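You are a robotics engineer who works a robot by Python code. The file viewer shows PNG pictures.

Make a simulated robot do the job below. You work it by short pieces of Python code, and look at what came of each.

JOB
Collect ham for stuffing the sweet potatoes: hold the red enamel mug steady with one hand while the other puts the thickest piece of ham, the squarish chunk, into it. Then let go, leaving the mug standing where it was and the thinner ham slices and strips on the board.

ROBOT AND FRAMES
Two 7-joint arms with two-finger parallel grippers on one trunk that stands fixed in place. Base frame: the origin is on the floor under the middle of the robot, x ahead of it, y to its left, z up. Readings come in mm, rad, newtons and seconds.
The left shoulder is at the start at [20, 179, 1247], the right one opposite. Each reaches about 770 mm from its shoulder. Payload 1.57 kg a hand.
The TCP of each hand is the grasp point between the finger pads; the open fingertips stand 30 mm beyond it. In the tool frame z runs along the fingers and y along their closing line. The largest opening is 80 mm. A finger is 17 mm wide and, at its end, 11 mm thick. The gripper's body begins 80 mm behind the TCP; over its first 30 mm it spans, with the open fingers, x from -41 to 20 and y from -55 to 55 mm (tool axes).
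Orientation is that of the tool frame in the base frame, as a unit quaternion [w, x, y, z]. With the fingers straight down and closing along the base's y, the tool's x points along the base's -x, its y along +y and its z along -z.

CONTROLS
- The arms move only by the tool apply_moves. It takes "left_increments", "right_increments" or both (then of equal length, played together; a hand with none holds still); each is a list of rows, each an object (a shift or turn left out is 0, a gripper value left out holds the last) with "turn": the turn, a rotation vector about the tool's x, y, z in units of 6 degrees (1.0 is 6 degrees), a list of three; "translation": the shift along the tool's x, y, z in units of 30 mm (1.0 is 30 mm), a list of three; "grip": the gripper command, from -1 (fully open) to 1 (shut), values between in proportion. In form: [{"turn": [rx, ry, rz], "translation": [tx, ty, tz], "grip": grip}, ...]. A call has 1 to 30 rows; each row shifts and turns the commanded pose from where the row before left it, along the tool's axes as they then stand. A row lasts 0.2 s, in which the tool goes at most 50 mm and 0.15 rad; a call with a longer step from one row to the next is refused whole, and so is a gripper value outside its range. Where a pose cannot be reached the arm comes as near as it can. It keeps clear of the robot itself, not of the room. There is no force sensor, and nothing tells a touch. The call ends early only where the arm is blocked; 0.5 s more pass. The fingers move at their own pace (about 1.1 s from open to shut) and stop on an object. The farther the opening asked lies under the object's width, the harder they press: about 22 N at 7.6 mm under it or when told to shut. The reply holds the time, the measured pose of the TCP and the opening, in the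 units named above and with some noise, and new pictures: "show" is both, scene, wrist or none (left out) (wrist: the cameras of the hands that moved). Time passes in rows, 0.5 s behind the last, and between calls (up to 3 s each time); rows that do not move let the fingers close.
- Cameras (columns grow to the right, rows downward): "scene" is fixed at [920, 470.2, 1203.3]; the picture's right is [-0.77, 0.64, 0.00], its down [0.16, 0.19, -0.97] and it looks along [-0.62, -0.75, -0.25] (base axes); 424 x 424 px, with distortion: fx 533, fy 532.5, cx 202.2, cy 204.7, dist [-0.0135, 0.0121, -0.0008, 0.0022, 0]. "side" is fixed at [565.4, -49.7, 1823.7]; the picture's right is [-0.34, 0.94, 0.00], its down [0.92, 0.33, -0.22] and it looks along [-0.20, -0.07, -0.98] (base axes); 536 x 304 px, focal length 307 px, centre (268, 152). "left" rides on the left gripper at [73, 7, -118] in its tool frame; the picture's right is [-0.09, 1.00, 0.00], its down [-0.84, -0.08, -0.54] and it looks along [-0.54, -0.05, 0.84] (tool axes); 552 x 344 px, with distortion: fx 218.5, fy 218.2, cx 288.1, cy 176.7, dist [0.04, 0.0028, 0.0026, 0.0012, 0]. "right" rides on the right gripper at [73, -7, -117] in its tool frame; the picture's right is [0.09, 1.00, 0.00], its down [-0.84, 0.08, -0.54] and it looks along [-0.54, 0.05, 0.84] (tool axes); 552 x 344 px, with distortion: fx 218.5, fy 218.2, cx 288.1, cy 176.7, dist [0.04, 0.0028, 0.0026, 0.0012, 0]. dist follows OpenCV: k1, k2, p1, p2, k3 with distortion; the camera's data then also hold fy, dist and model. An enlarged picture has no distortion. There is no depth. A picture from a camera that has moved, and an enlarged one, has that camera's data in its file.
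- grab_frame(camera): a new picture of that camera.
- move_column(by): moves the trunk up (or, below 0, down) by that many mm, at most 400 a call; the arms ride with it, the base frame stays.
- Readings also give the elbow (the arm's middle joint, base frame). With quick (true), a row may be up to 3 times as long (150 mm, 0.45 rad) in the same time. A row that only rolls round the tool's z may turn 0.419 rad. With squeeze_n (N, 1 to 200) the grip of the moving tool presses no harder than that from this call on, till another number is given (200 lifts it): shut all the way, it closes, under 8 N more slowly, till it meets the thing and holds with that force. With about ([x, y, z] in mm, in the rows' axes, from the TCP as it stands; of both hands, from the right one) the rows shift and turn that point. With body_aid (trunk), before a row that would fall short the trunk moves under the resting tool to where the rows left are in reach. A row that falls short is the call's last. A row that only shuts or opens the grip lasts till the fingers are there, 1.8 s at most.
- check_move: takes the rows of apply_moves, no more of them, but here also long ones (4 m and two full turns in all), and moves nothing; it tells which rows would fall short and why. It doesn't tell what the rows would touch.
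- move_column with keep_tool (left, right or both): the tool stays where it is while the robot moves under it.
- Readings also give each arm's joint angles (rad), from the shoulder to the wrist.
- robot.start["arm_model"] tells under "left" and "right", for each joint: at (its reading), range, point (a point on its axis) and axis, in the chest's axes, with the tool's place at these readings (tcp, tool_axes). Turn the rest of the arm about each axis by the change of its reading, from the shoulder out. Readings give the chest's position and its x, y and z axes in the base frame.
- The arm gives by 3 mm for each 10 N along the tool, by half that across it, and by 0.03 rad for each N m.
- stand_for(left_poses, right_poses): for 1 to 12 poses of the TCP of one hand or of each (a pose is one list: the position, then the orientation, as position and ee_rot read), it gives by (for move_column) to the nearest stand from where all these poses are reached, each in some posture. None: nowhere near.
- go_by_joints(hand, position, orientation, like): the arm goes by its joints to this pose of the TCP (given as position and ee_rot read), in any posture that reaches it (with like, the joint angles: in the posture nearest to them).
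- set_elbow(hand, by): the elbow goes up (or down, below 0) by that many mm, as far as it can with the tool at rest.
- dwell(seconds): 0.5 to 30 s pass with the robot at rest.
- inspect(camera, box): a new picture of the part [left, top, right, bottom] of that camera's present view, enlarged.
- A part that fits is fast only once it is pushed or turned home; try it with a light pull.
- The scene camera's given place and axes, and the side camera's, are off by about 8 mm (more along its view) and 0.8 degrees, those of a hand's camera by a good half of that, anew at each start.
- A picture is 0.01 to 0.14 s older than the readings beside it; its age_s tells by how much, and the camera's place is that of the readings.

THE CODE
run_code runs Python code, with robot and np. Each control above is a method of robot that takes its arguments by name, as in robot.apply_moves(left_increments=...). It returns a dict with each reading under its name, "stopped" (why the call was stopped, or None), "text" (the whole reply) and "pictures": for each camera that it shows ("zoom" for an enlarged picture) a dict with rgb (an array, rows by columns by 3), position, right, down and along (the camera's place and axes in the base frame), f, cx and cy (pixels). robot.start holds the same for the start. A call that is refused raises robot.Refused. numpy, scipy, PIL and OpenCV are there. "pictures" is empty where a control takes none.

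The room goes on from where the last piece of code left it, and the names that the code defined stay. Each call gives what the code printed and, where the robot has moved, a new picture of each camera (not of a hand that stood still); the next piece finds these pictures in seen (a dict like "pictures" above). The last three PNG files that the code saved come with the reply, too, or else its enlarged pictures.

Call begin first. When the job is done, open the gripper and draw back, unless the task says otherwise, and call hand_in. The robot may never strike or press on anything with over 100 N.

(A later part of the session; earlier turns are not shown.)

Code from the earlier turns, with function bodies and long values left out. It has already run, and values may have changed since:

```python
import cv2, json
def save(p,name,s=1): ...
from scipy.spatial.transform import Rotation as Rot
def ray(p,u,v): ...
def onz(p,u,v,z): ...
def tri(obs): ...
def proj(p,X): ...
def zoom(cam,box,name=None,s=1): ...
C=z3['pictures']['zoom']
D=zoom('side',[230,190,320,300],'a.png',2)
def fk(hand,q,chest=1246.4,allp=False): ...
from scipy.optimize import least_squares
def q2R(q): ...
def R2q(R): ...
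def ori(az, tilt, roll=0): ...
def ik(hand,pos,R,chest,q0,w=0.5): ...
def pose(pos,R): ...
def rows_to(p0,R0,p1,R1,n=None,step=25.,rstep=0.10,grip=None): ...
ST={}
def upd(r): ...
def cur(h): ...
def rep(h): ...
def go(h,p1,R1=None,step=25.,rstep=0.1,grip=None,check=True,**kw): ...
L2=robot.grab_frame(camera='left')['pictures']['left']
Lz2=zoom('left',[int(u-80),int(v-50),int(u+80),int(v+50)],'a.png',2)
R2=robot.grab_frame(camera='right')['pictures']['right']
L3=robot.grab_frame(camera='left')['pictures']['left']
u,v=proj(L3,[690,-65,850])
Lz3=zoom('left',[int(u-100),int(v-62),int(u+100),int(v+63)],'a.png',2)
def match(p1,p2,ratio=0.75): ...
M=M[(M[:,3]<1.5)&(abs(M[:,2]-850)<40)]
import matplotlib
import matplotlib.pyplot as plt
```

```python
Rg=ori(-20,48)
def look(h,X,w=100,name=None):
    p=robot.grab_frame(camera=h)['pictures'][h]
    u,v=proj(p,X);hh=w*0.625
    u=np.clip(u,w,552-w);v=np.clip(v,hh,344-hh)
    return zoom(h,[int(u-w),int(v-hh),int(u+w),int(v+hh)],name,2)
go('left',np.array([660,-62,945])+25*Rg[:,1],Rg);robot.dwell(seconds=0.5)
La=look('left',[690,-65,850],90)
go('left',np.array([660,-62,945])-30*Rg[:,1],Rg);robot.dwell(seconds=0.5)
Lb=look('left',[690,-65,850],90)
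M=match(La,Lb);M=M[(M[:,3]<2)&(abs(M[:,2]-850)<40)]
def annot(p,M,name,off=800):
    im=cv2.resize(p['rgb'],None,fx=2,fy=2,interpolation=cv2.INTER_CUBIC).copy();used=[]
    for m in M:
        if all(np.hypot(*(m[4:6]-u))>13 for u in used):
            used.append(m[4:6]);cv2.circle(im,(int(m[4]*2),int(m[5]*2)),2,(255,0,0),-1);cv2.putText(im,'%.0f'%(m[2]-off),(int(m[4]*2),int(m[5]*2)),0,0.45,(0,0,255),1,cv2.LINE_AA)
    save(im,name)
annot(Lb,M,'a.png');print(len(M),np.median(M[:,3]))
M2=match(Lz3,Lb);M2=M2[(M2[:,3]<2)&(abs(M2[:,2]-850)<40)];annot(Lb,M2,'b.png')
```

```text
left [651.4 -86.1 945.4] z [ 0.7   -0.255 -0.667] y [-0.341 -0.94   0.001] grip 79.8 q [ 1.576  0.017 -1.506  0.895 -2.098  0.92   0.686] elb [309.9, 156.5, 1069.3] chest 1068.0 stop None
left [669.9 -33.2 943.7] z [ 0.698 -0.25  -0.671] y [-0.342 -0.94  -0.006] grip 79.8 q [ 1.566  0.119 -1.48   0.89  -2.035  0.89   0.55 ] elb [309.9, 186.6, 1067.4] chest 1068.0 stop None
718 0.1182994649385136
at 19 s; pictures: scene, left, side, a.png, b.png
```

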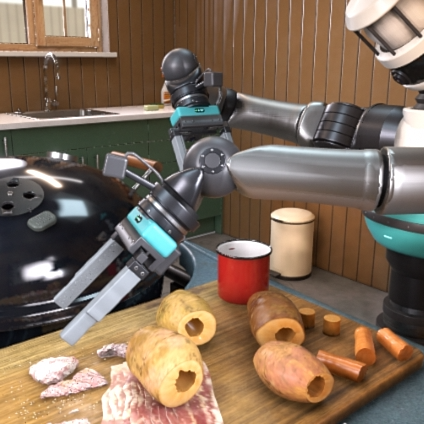

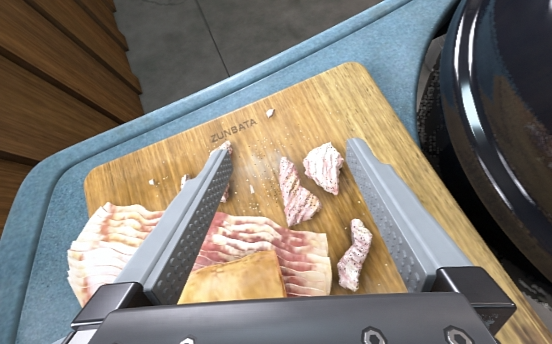

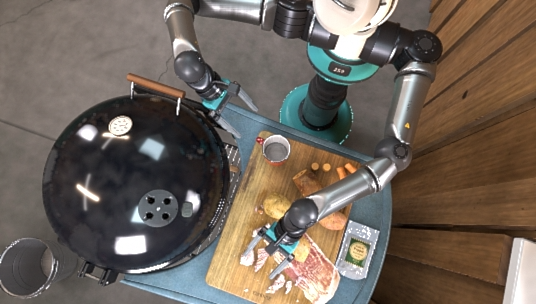

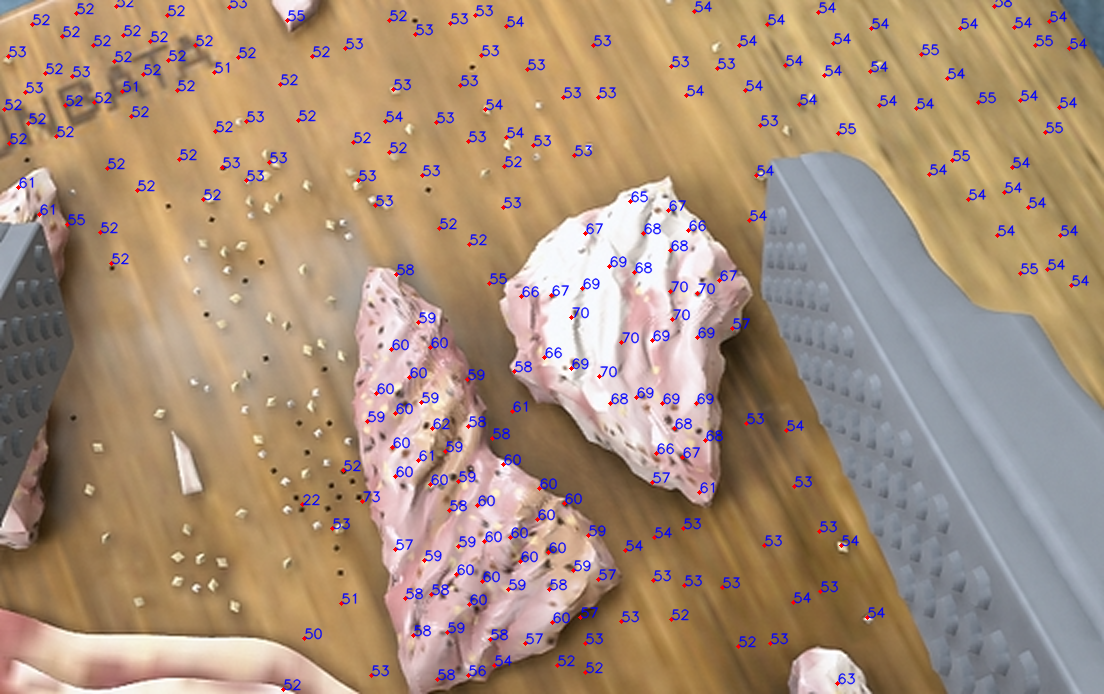

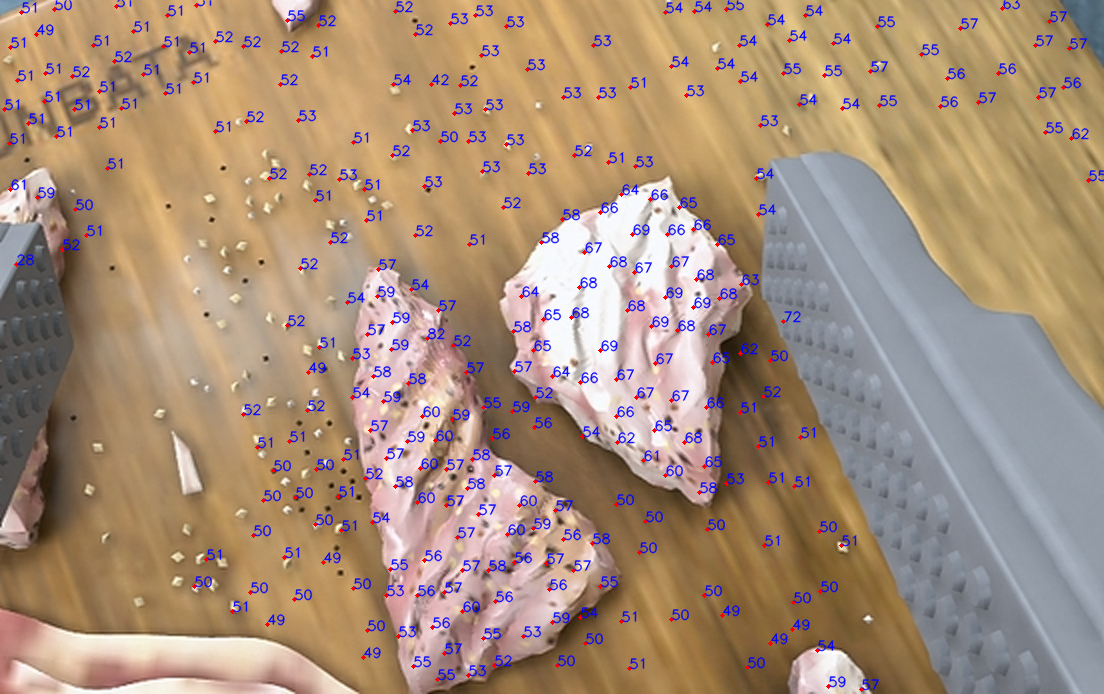

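```python
go('left',[672,-64,915],Rg);r=upd(robot.dwell(seconds=0.6))
ps=[]
for i in range(5):
    r=upd(robot.dwell(seconds=0.5));ps.append(r['left_position'])
print(np.array(ps))
Lc=look('left',[690,-65,850],100)
Sc=zoom('scene',[10,290,130,410])
p,R=cur('left');p=np.mean(ps,0)
def mark(pic,pts,name,s=2):
    im=cv2.resize(pic['rgb'],None,fx=s,fy=s,interpolation=cv2.INTER_CUBIC).copy()
    for X in pts:
        u,v=proj(pic,X)*s;print(np.round([u,v],1),end=' ');cv2.drawMarker(im,(int(u),int(v)),(255,0,0),0,9,1)
    print();save(im,name)
pts=[p+R@np.array([x,y,30]) for y in(-51,-40,40,51) for x in(-8.5,8.5)]
mark(Lc,pts,'a.png');mark(Sc,pts,'b.png')
```

```text
left [672.5 -64.  916. ] z [ 0.699 -0.253 -0.669] y [-0.34  -0.94  -0.001] grip 79.8 q [ 1.52   0.005 -1.497  0.761 -2.066  0.831  0.562] elb [312.8, 153.0, 1055.4] chest 1068.0 stop None
[[672.4 -64.1 916.3]
 [672.4 -64.1 916.3]
 [672.5 -64.1 916.3]
 [672.5 -64.1 916.3]
 [672.5 -64.1 916.3]]
[202.4 303.6] [169.4 193.4] [280.  297.3] [251.3 186.3] [858.5 250.2] [863.1 133.8] [940.1 243.5] [949.5 126.3] 
[395.7 530.8] [314.2 470.6] [388.5 495.2] [308.4 435.6] [342.7 268.7] [271.  213.3] [337.2 241.4] [266.5 186.6]
at 23 s; pictures: scene, left, side, a.png, b.png
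```

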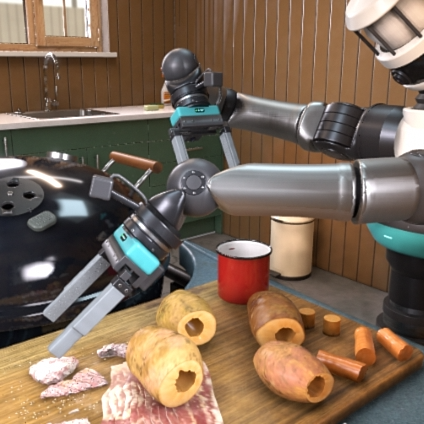

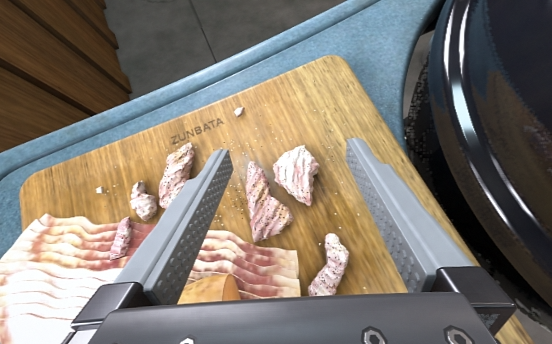

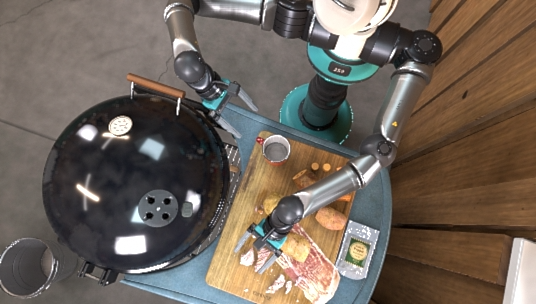

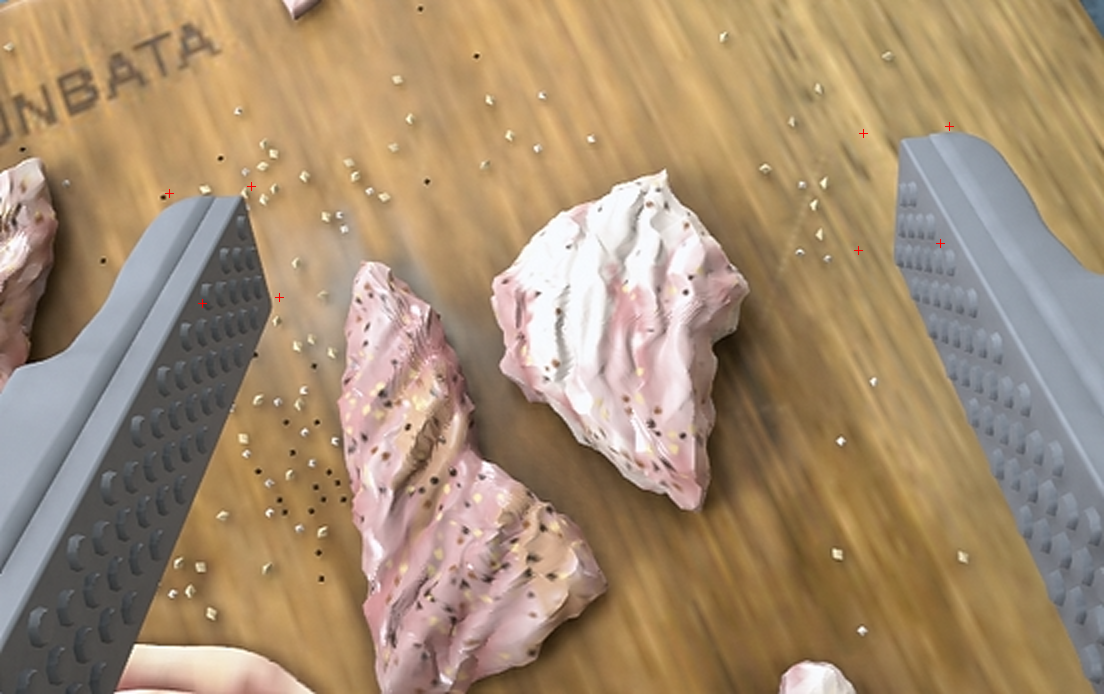

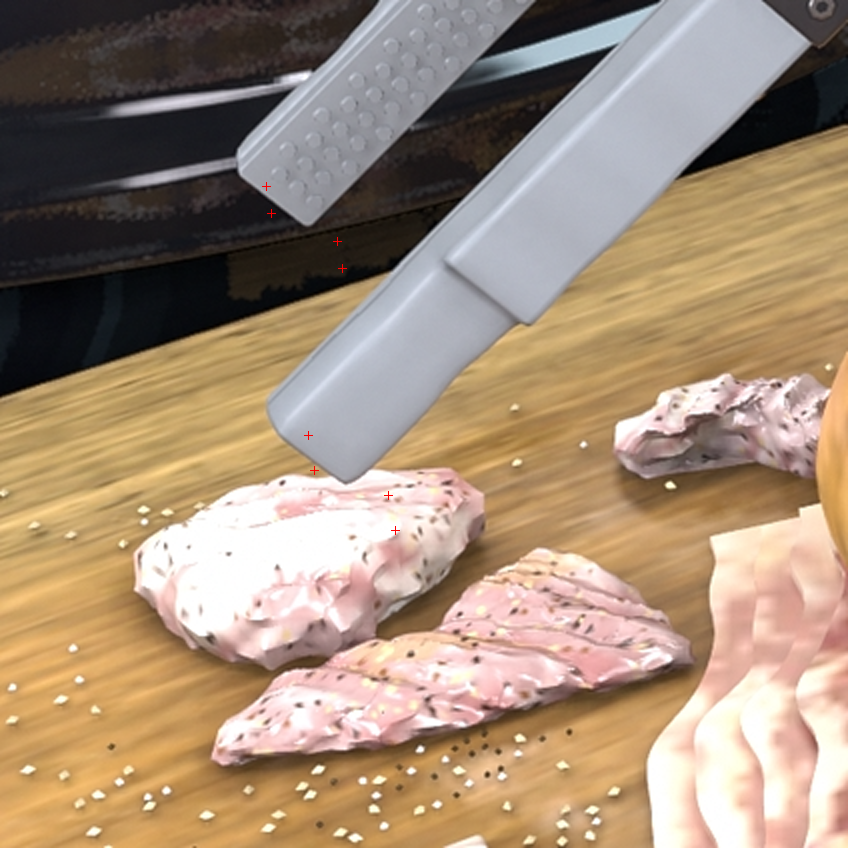

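```python
def corr(pic,du,dv):
    q=dict(pic);q['cx']=pic['cx']+du;q['cy']=pic['cy']+dv;return q
Lcc=corr(Lc,14.5/2,8.5/2);Scc=corr(Sc,-38/2,-44/2)
for a,b in [((837,553),(517,462)),((963,556),(514,408)),((862,630),(583,444)),((370,263),(215,755)),((695,510),(484,510)),((765,168),(144,510))]:
    print(tri([(Lcc,a[0]/2,a[1]/2),(Scc,b[0]/2,b[1]/2)]))
ch_out=[(665,172),(590,202),(555,217),(495,278),(492,300),(502,370),(528,398),(578,440),(640,487),(695,510),(712,430),(715,345),(737,328),(748,288),(705,232)]
sl_out=[(370,263),(385,266),(435,312),(465,385),(480,458),(555,505),(605,582),(530,660),(385,690),(340,400)]
CH=np.array([onz(Lcc,u/2,v/2,860) for u,v in ch_out]);SL=np.array([onz(Lcc,u/2,v/2,855) for u,v in sl_out])
print(CH);print(SL)
def cen(P):
    m=cv2.moments(P[:,:2].astype(np.float32));return np.array([m['m10'],m['m01']])/m['m00']
print(cen(CH))
```

```text
(array([643.029, -93.787, 837.234]), [0.09562973816506615, 0.0956297381651048])
(array([ 633.824, -112.97 ,  836.245]), [0.13781382517209464, 0.13781382517200952])
(array([630.125, -92.051, 836.847]), [0.3881467358372895, 0.38814673583741227])
(array([724.37 , -39.502, 841.417]), [0.23759603553193095, 0.23759603553187078])
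(array([659.072, -74.542, 842.781]), [0.3219624573590289, 0.3219624573590054])
(array([ 707.761, -110.409,  845.424]), [1.4523168466204257, 1.452316846620537])
[[710.114 -92.283 860.   ]
 [710.513 -78.765 860.   ]
 [710.534 -72.41  860.   ]
 [704.859 -59.206 860.   ]
 [701.551 -57.31  860.   ]
 [689.914 -54.287 860.   ]
 [683.898 -56.333 860.   ]
 [674.328 -60.935 860.   ]
 [663.501 -66.817 860.   ]
 [656.756 -73.114 860.   ]
 [667.108 -80.834 860.   ]
 [679.483 -87.138 860.   ]
 [680.587 -91.535 860.   ]
 [685.949 -96.03  860.   ]
 [697.63  -93.815 860.   ]]
[[718.263 -40.693 855.   ]
 [716.663 -42.858 855.   ]
 [705.418 -47.668 855.   ]
 [691.573 -47.57  855.   ]
 [679.222 -45.235 855.   ]
 [667.185 -53.407 855.   ]
 [652.803 -55.851 855.   ]
 [646.576 -40.38  855.   ]
 [651.475 -17.852 855.   ]
 [697.864 -27.551 855.   ]]
[688.53  -74.916]
at 23 s; pictures: none, as the robot has not moved
```

```python
def fix(pic,c):
    q=dict(pic);Rc=np.array([pic['right'],pic['down'],pic['along']]).T
    q['position']=np.array(pic['position'])+Rc@c[:3]
    Rn=Rc@Rot.from_rotvec(c[3:6]).as_matrix()
    q['right'],q['down'],q['along']=Rn.T
    return q
tipsT=[(-8.2,-40,30),(8.2,-40,30),(-8.2,40,30),(8.2,40,30)];tipsI=np.array([(271,308),(243,196),(895,257),(901,140)])/2
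def raw(p1,p2):
    s=cv2.SIFT_create(contrastThreshold=0.01)
    g=[cv2.resize(cv2.cvtColor(p['rgb'],cv2.COLOR_RGB2GRAY),None,fx=2,fy=2,interpolation=cv2.INTER_CUBIC) for p in (p1,p2)]
    k1,d1=s.detectAndCompute(g[0],None);k2,d2=s.detectAndCompute(g[1],None);out=[]
    for a,b in cv2.BFMatcher().knnMatch(d1,d2,k=2):
        if a.distance<0.75*b.distance:
            u1=(np.array(k1[a.queryIdx].pt)+.5)/2;u2=(np.array(k2[a.trainIdx].pt)+.5)/2
            X,e=tri([(p1,*u1),(p2,*u2)])
            if e[0]<6 and abs(X[2]-850)<25: out.append(np.r_[u1,u2])
    return np.array(out)
pairs=[(La,Lb),(Lz2,Lb),(Lz2,La),(C,Lz2),(La,Lc),(Lb,Lc)]
RM=[raw(*pp) for pp in pairs];print([len(m) for m in RM])
def res(c):
    q=fix(Lc,c)
    return np.r_[np.ravel([proj(q,p+R@np.array(t))-i for t,i in zip(tipsT,tipsI)]),c[:2]/5,c[2]/10,c[3:]/0.008]
cL=least_squares(res,np.zeros(6)).x;print(cL,res(cL))
for pp,m in zip(pairs,RM):
    if len(m)==0: continue
    a,b=fix(pp[0],cL),fix(pp[1],cL)
    T=[tri([(a,*x[:2]),(b,*x[2:])]) for x in m];Z=np.array([t[0][2] for t in T])
    print(np.percentile(Z,[10,25,50,90]),np.median([t[1][0] for t in T]))
Lcc=fix(Lc,cL)
for a,b in [((837,553),(517,462)),((963,556),(514,408)),((862,630),(583,444)),((370,263),(215,755)),((695,510),(484,510))]:
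    print(tri([(Lcc,a[0]/2,a[1]/2),(Scc,b[0]/2,b[1]/2)]))
CH=np.array([onz(Lcc,u/2,v/2,847) for u,v in ch_out]);SL=np.array([onz(Lcc,u/2,v/2,842) for u,v in sl_out])
print(CH,SL,cen(CH))
```

```text
[720, 1063, 1016, 204, 1113, 1042]
[-1.881 -2.438 11.342 -0.001  0.     0.   ] [ 0.751  0.559 -0.379 -0.597 -0.435  0.887  0.071 -0.793 -0.376 -0.488
  1.134 -0.136  0.02   0.005]
[841.187 842.163 844.63  857.288] 0.13648394417990886
[848.154 851.643 855.485 862.336] 0.11657845856304908
[838.906 842.186 845.485 856.459] 0.3647632967382155
[841.929 842.85  847.978 852.098] 1.6159071738019182
[845.541 848.844 852.804 861.76 ] 0.3621271375104852
[835.631 836.778 842.05  852.404] 0.40373474050398817
(array([645.029, -92.476, 838.611]), [1.1314084790831842, 1.131408479083278])
(array([ 636.401, -110.377,  838.383]), [1.318613726078968, 1.3186137260788746])
(array([632.6  , -90.673, 838.317]), [1.1847105105607159, 1.1847105105607616])
(array([723.611, -41.767, 839.883]), [0.12753238771897213, 0.12753238771917547])
(array([660.339, -74.429, 843.367]), [0.7851717311100832, 0.7851717311102097])
[[714.445 -94.041 847.   ]
 [714.855 -80.362 847.   ]
 [714.882 -73.93  847.   ]
 [709.168 -60.553 847.   ]
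 [705.834 -58.627 847.   ]
 [694.1   -55.542 847.   ]
 [688.032 -57.6   847.   ]
 [678.375 -62.239 847.   ]
 [667.447 -68.171 847.   ]
 [660.638 -74.534 847.   ]
 [671.079 -82.371 847.   ]
 [683.559 -88.776 847.   ]
 [684.671 -93.229 847.   ]
 [690.076 -97.79  847.   ]
 [701.857 -95.569 847.   ]] [[722.606 -41.89  842.   ]
 [720.992 -44.076 842.   ]
 [709.656 -48.918 842.   ]
 [695.699 -48.787 842.   ]
 [683.247 -46.396 842.   ]
 [671.102 -54.64  842.   ]
 [656.593 -57.083 842.   ]
 [650.319 -41.406 842.   ]
 [655.273 -18.609 842.   ]
 [702.053 -28.543 842.   ]] [692.686 -76.421]
at 23 s; pictures: none, as the robot has not moved
```

```python
for uv in [(553,325),(597,231),(693,402),(570,158),(520,148),(472,75)]:
    print(uv,onz(D,uv[0]/2,uv[1]/2,878)+[2,-6.5,0])
Rg=ori(-14,50);sv=np.array([np.cos(np.radians(-14)),np.sin(np.radians(-14)),0]);cv=np.array([-sv[1],sv[0],0])
def P(s,c,z): return s*sv+c*cv+np.array([0,0,z])
print('chunk s,c',np.c_[CH@sv,CH@cv]);print('slice',np.c_[SL@sv,SL@cv])
def gw(w): return float(1-2*w/80)
T=P(677.5,87,868.8)
for x,y,z in [(-41,-55,-80),(-41,55,-80),(-41,-55,-110),(-41,55,-110)]: print(T+Rg@np.array([x,y,z]))
print(robot.check_move(left_increments=rows_to(*cur('left'),P(677.5,75,868),Rg))['text'])
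go('left',P(677.5,87,900),Rg,step=10,grip=gw(60));upd(robot.dwell(seconds=0.6));rep('left')
Ld=look('left',[690,-72,850],80,'a.png')
Sd=zoom('scene',[10,270,190,420],'b.png',2)
```

```text
(553, 325) [635.874  -0.307 878.   ]
(597, 231) [581.986   6.128 878.   ]
(693, 402) [647.899  82.293 878.   ]
(570, 158) [550.439 -20.193 878.   ]
(520, 148) [554.54 -47.65 878.  ]
(472, 75) [526.285 -85.641 878.   ]
chunk s,c [[715.973  81.592]
 [713.062  94.965]
 [711.532 101.212]
 [702.752 112.809]
 [699.051 113.871]
 [686.919 114.026]
 [681.529 110.56 ]
 [673.281 103.724]
 [664.113  95.324]
 [659.046  87.503]
 [671.072  82.424]
 [684.732  79.229]
 [686.887  75.177]
 [693.235  72.06 ]
 [704.129  77.064]]
slice [[711.275 134.169]
 [710.238 131.657]
 [700.41  124.217]
 [686.837 120.967]
 [674.176 120.274]
 [664.386 109.337]
 [650.898 103.457]
 [641.018 117.15 ]
 [640.311 140.469]
 [688.104 142.147]]
[606.694  -4.919 888.815]
[ 580.082 -111.651  888.815]
[584.395   0.641 908.099]
[ 557.784 -106.091  908.099]
every row is in reach
left [677.9 -79.3 899.7] z [ 0.745 -0.183 -0.642] y [-0.239 -0.971  0.   ] grip 60.2 q [ 1.496 -0.105 -1.543  0.637 -2.18   0.796  0.73 ] elb [305.4, 123.0, 1048.2] chest 1068.0 stop None
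left [677.8 -79.5 900. ] z [ 0.743 -0.189 -0.642] y [-0.246 -0.969  0.001] grip 60.2 q [ 1.496 -0.105 -1.545  0.639 -2.182  0.796  0.731] elb [305.4, 123.0, 1048.2] chest 1068.0 stop None
at 25 s; pictures: scene, left, side, a.png, b.png
```

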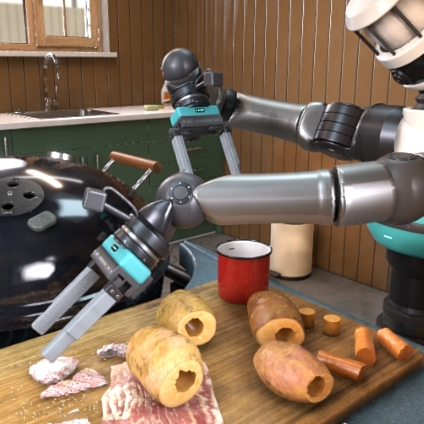

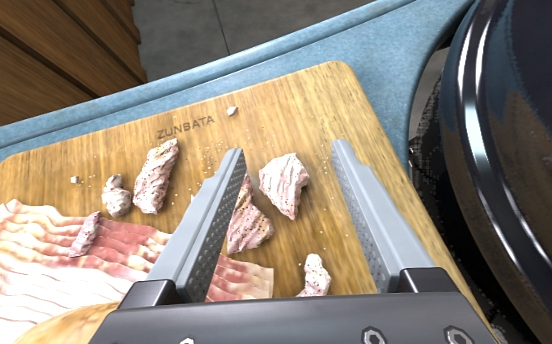

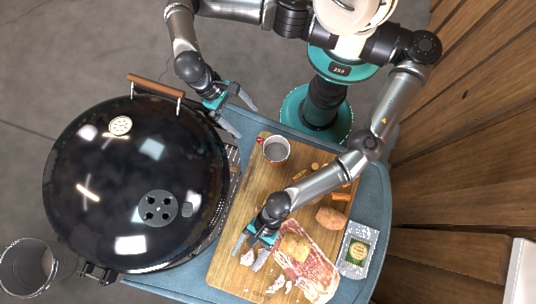

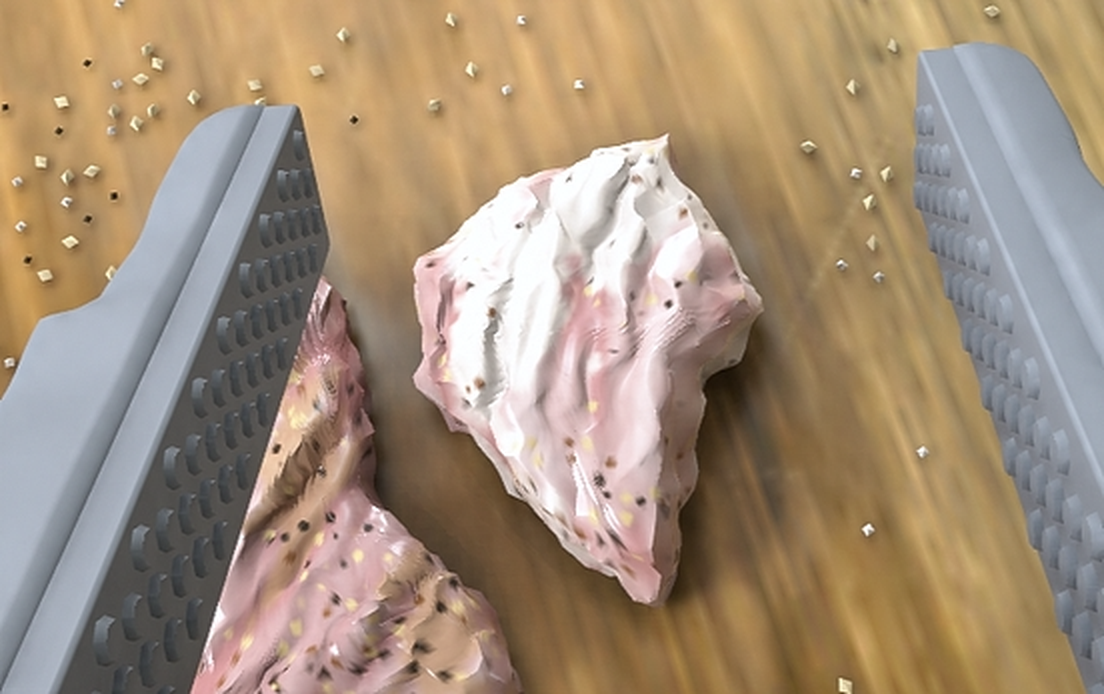

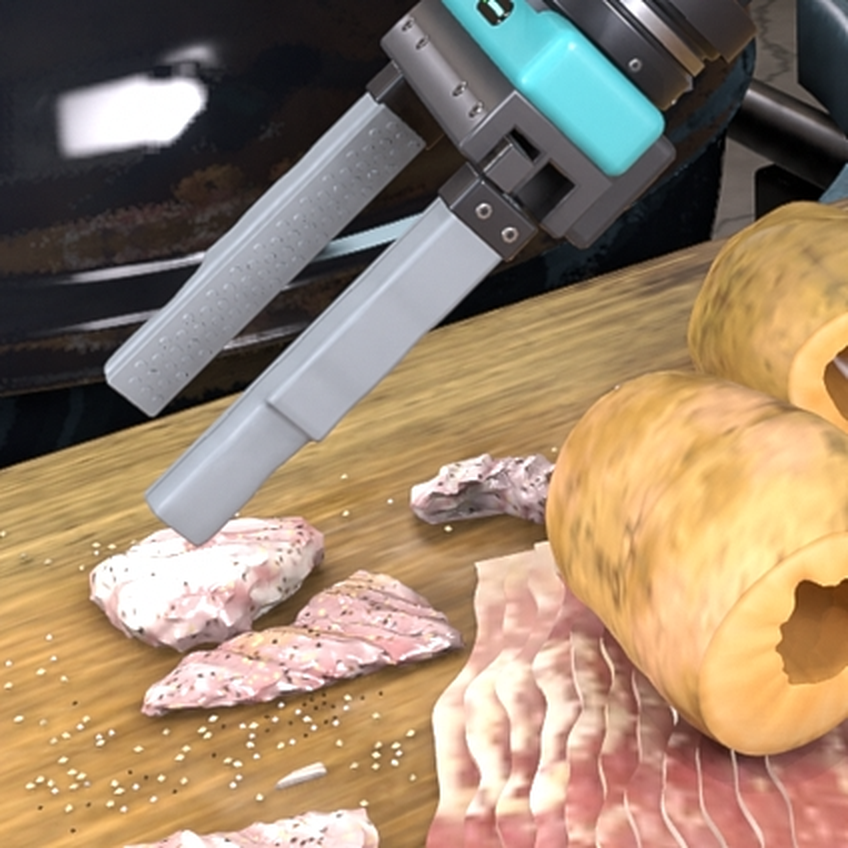

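```python
Ldc=fix(Ld,cL)
for uv in [(415,262),(414,378),(762,308),(655,604),(668,135)]:
    X=onz(Ldc,uv[0]/2,uv[1]/2,848);print(X@sv,X@cv)
go('left',P(677.5,87,877),Rg,step=5);upd(robot.dwell(seconds=0.5));rep('left')
Ld=look('left',[690,-72,850],80,'a.png')
Sd=zoom('scene',[10,270,190,420],'b.png',2)
Ud=zoom('side',[225,190,335,290],'c.png',2)
```

```text
702.6886833650041 115.54642548398172
688.0373646991684 116.00682595634234
693.2885304630748 73.92596074263626
659.4428623191595 89.10919371960895
716.6232094622345 83.46743193962251
left [679.7 -80.6 877.2] z [ 0.747 -0.187 -0.638] y [-0.243 -0.97  -0.   ] grip 60.2 q [ 1.456 -0.126 -1.557  0.588 -2.197  0.749  0.728] elb [301.8, 112.6, 1035.6] chest 1068.0 stop None
left [679.6 -80.5 877.2] z [ 0.744 -0.185 -0.642] y [-0.243 -0.97  -0.002] grip 60.2 q [ 1.456 -0.126 -1.557  0.59  -2.197  0.749  0.728] elb [304.3, 115.1, 1036.7] chest 1068.0 stop None
at 27 s; pictures: scene, left, side, a.png, b.png, c.png
```

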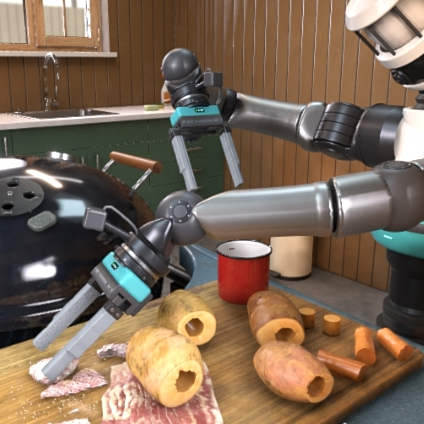

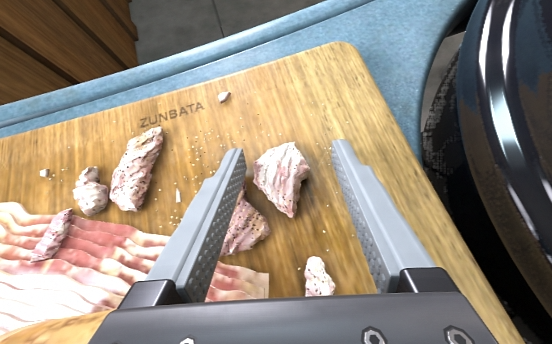

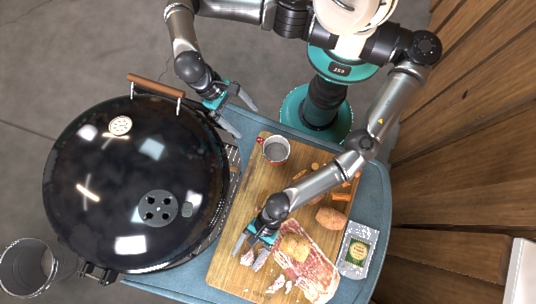

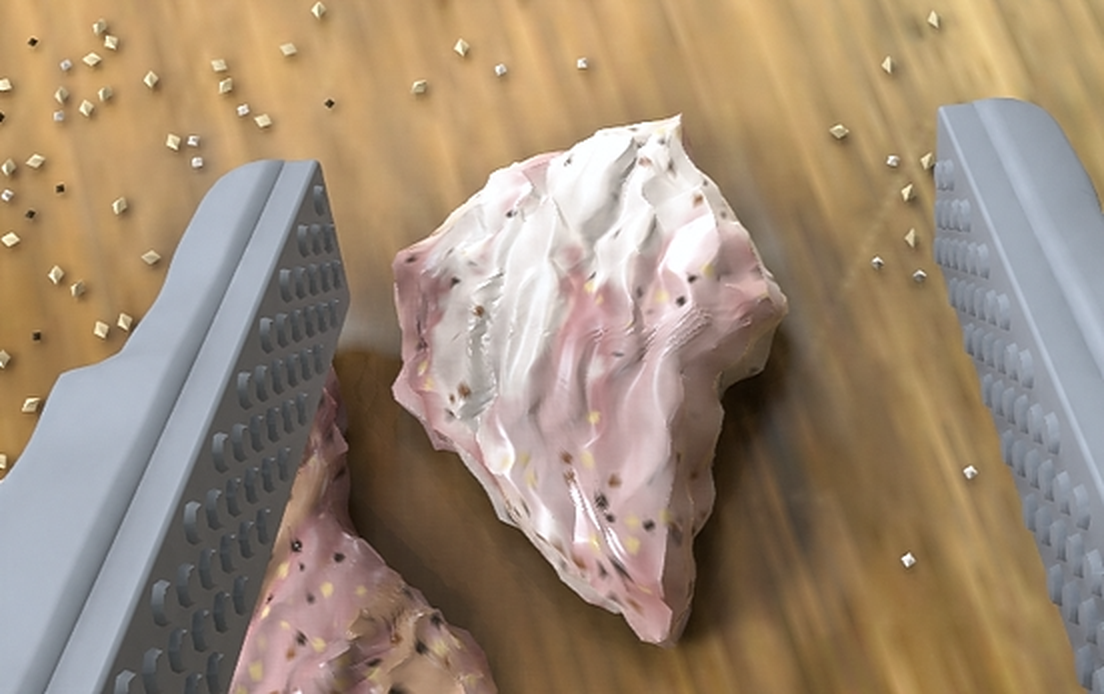

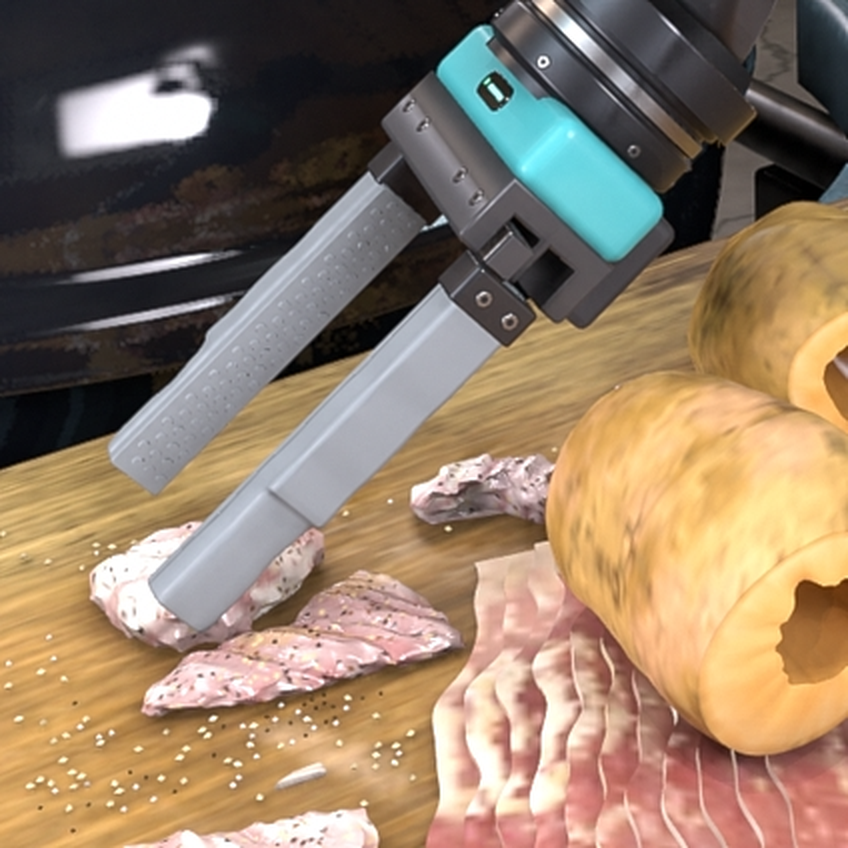

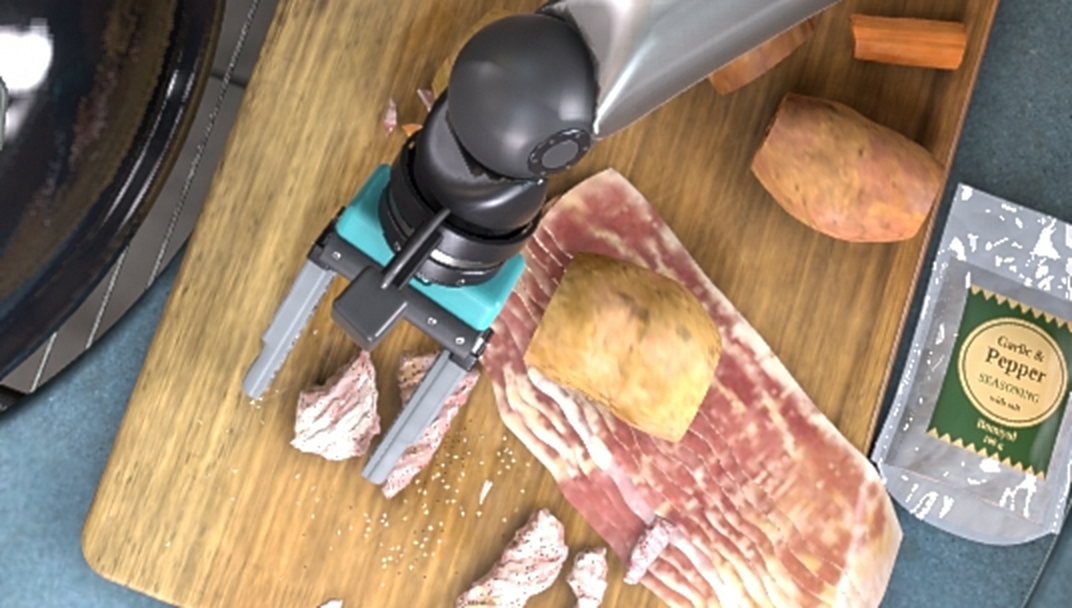

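```python
def rel(h,d,step=5,grip=None,**kw):
    p0,R0=cur(h);return go(h,p0+np.array(d,float),R0,step=step,grip=grip,**kw)
rel('left',-15*cv+[0,0,-1],step=2.5);upd(robot.dwell(seconds=0.5));rep('left')
Ld=look('left',[690,-82,850],80,'a.png')
Sd=zoom('scene',[10,310,130,420],'b.png',2)
```

```text
left [675.9 -93.9 875.2] z [ 0.744 -0.184 -0.642] y [-0.241 -0.971 -0.001] grip 60.2 q [ 1.454 -0.173 -1.559  0.546 -2.203  0.749  0.737] elb [300.2, 100.2, 1035.0] chest 1068.0 stop None
left [675.8 -94.  875.1] z [ 0.744 -0.185 -0.642] y [-0.243 -0.97  -0.002] grip 60.2 q [ 1.454 -0.173 -1.559  0.546 -2.203  0.749  0.737] elb [300.2, 100.2, 1035.0] chest 1068.0 stop None
at 29 s; pictures: scene, left, side, a.png, b.png
```

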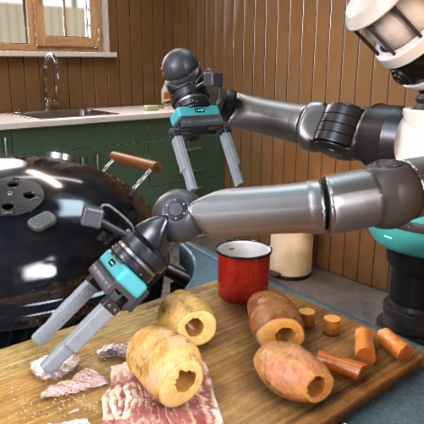

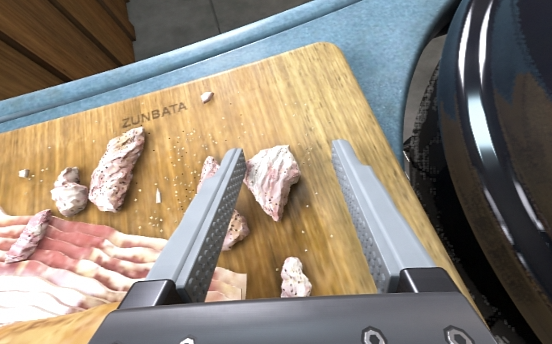

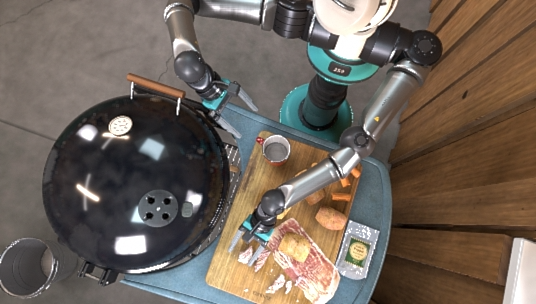

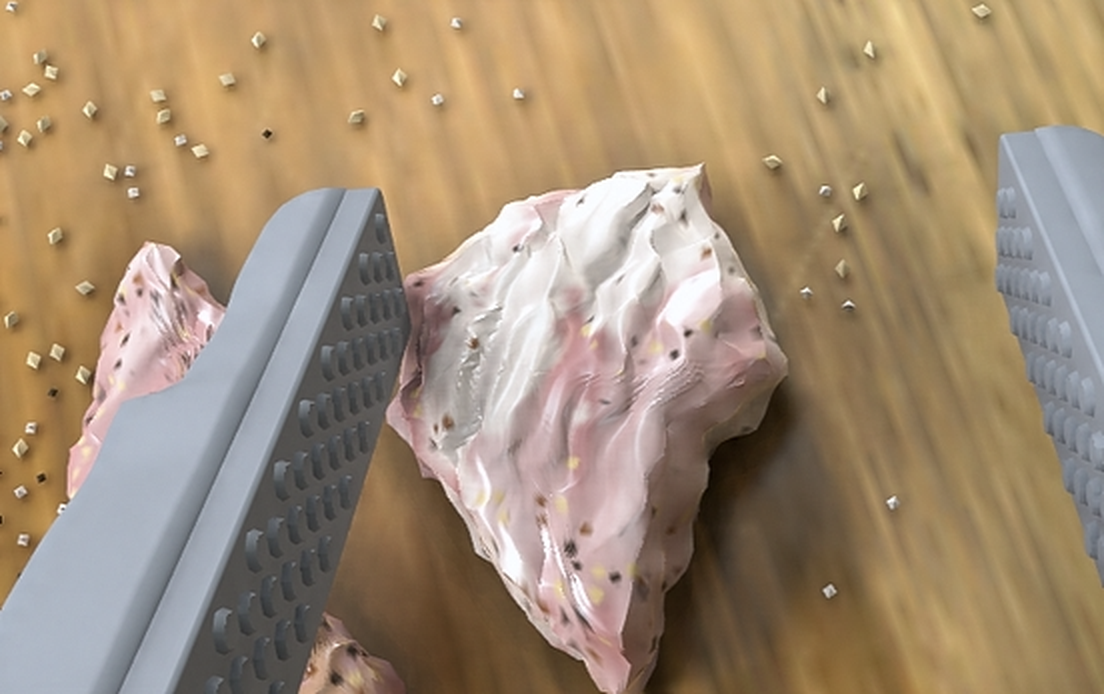

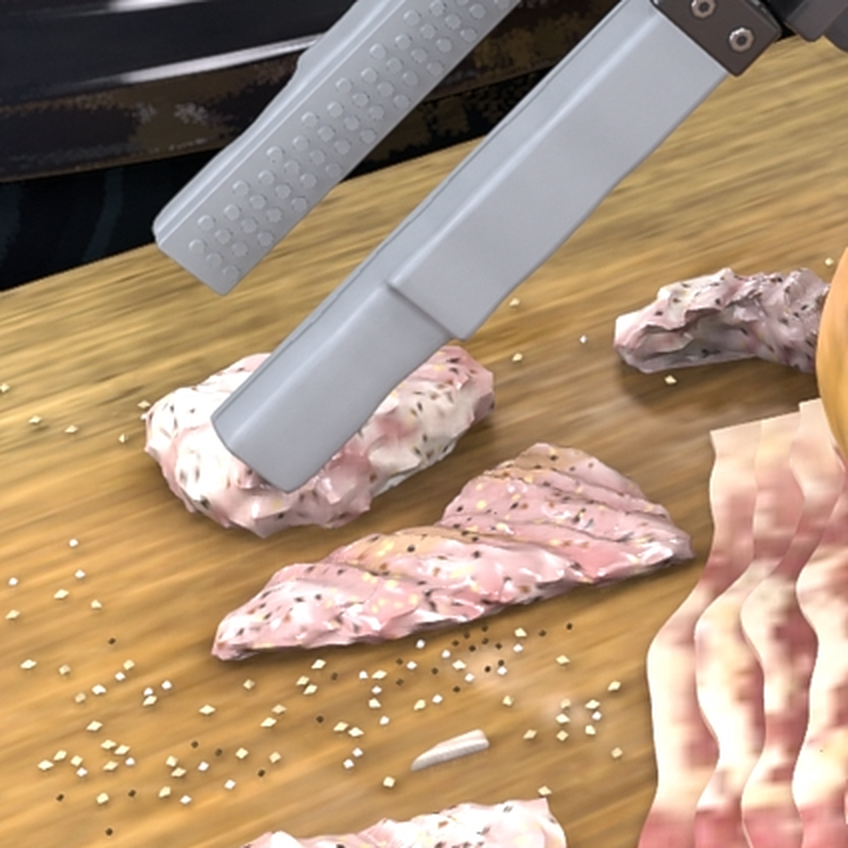

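```python
rel('left',2*cv+[0,0,-8],step=2.5);upd(robot.dwell(seconds=0.5));rep('left')
Ld=look('left',[690,-82,850],80,'a.png')
Sd=zoom('scene',[10,310,130,420],'b.png',2)
```

```text
left [676.2 -91.  868.3] z [ 0.745 -0.187 -0.64 ] y [-0.243 -0.97   0.   ] grip 60.2 q [ 1.438 -0.178 -1.562  0.527 -2.206  0.73   0.731] elb [296.9, 101.4, 1032.0] chest 1068.0 stop None
left [676.2 -91.  868.2] z [ 0.745 -0.188 -0.64 ] y [-0.245 -0.97  -0.001] grip 60.2 q [ 1.438 -0.18  -1.562  0.525 -2.206  0.73   0.731] elb [296.9, 101.4, 1032.0] chest 1068.0 stop None
at 31 s; pictures: scene, left, side, a.png, b.png
```

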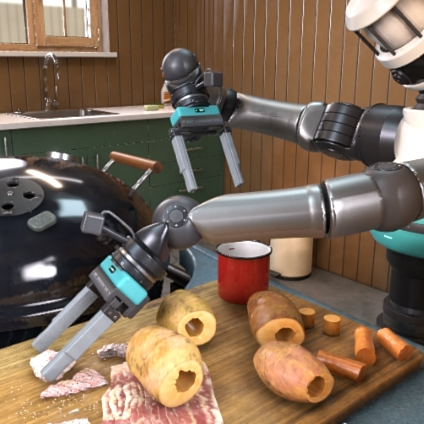

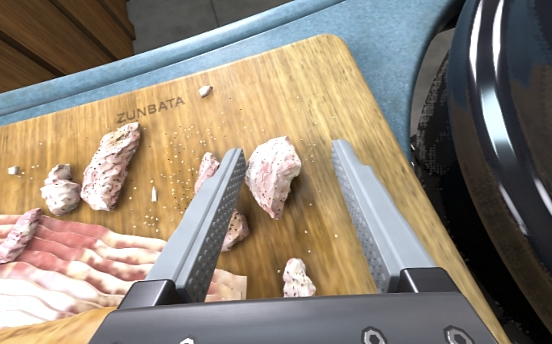

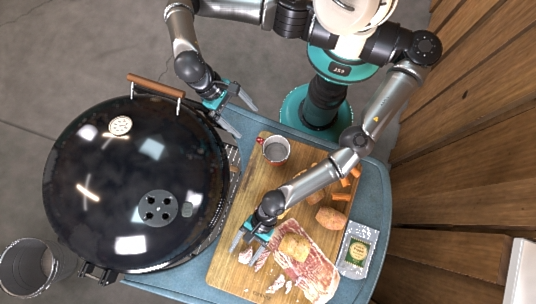

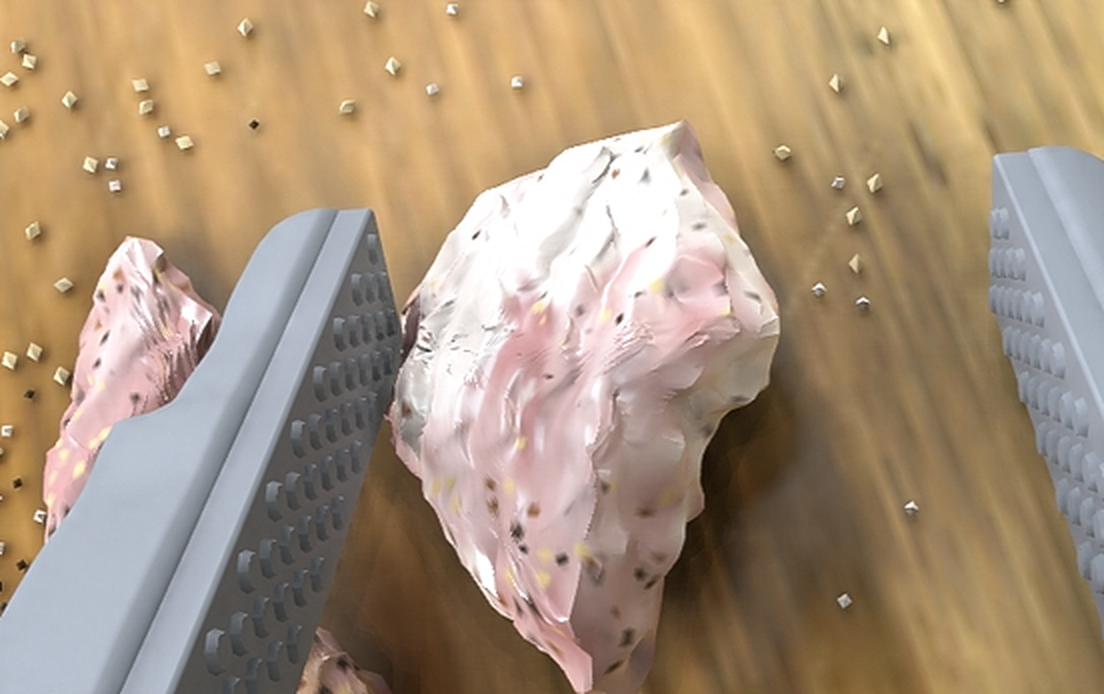

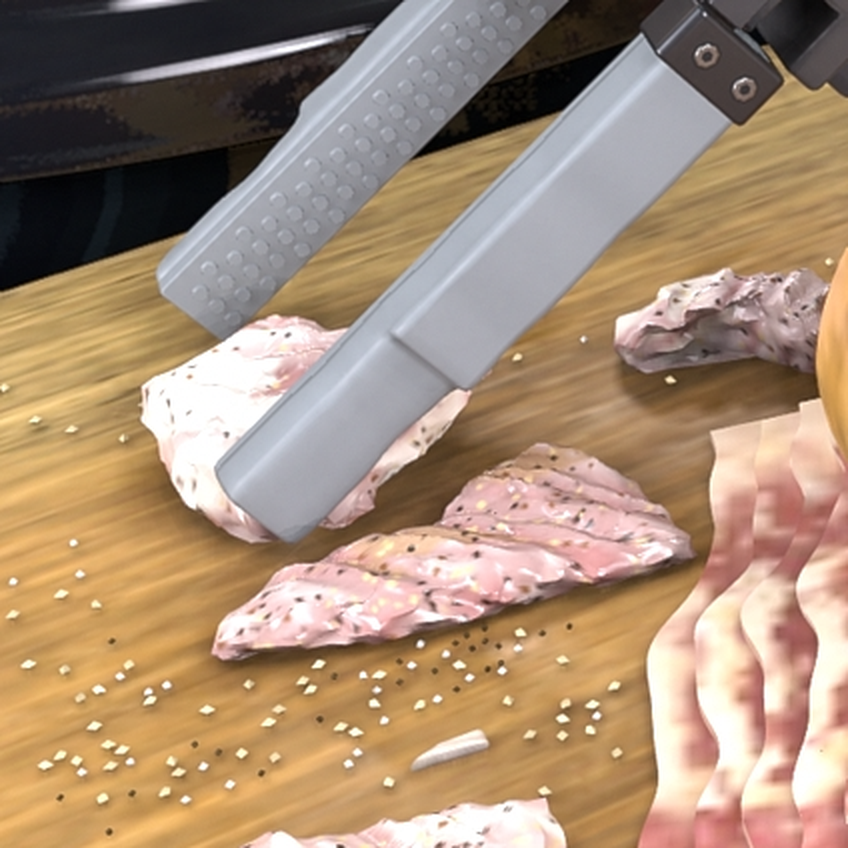

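```python
rel('left',3.5*cv,step=2);upd(robot.dwell(seconds=0.7));rep('left')
Ld=look('left',[690,-82,850],80,'a.png')
Sd=zoom('scene',[10,310,130,420],'b.png',2)
```

```text
left [677.5 -87.3 867.3] z [ 0.745 -0.186 -0.64 ] y [-0.242 -0.97   0.001] grip 60.0 q [ 1.438 -0.159 -1.564  0.55  -2.208  0.733  0.737] elb [300.3, 103.0, 1032.8] chest 1068.0 stop None
left [677.4 -87.6 867.4] z [ 0.745 -0.186 -0.64 ] y [-0.242 -0.97   0.001] grip 60.0 q [ 1.438 -0.159 -1.564  0.55  -2.208  0.733  0.737] elb [300.3, 103.0, 1032.8] chest 1068.0 stop None
at 33 s; pictures: scene, left, side, a.png, b.png
```

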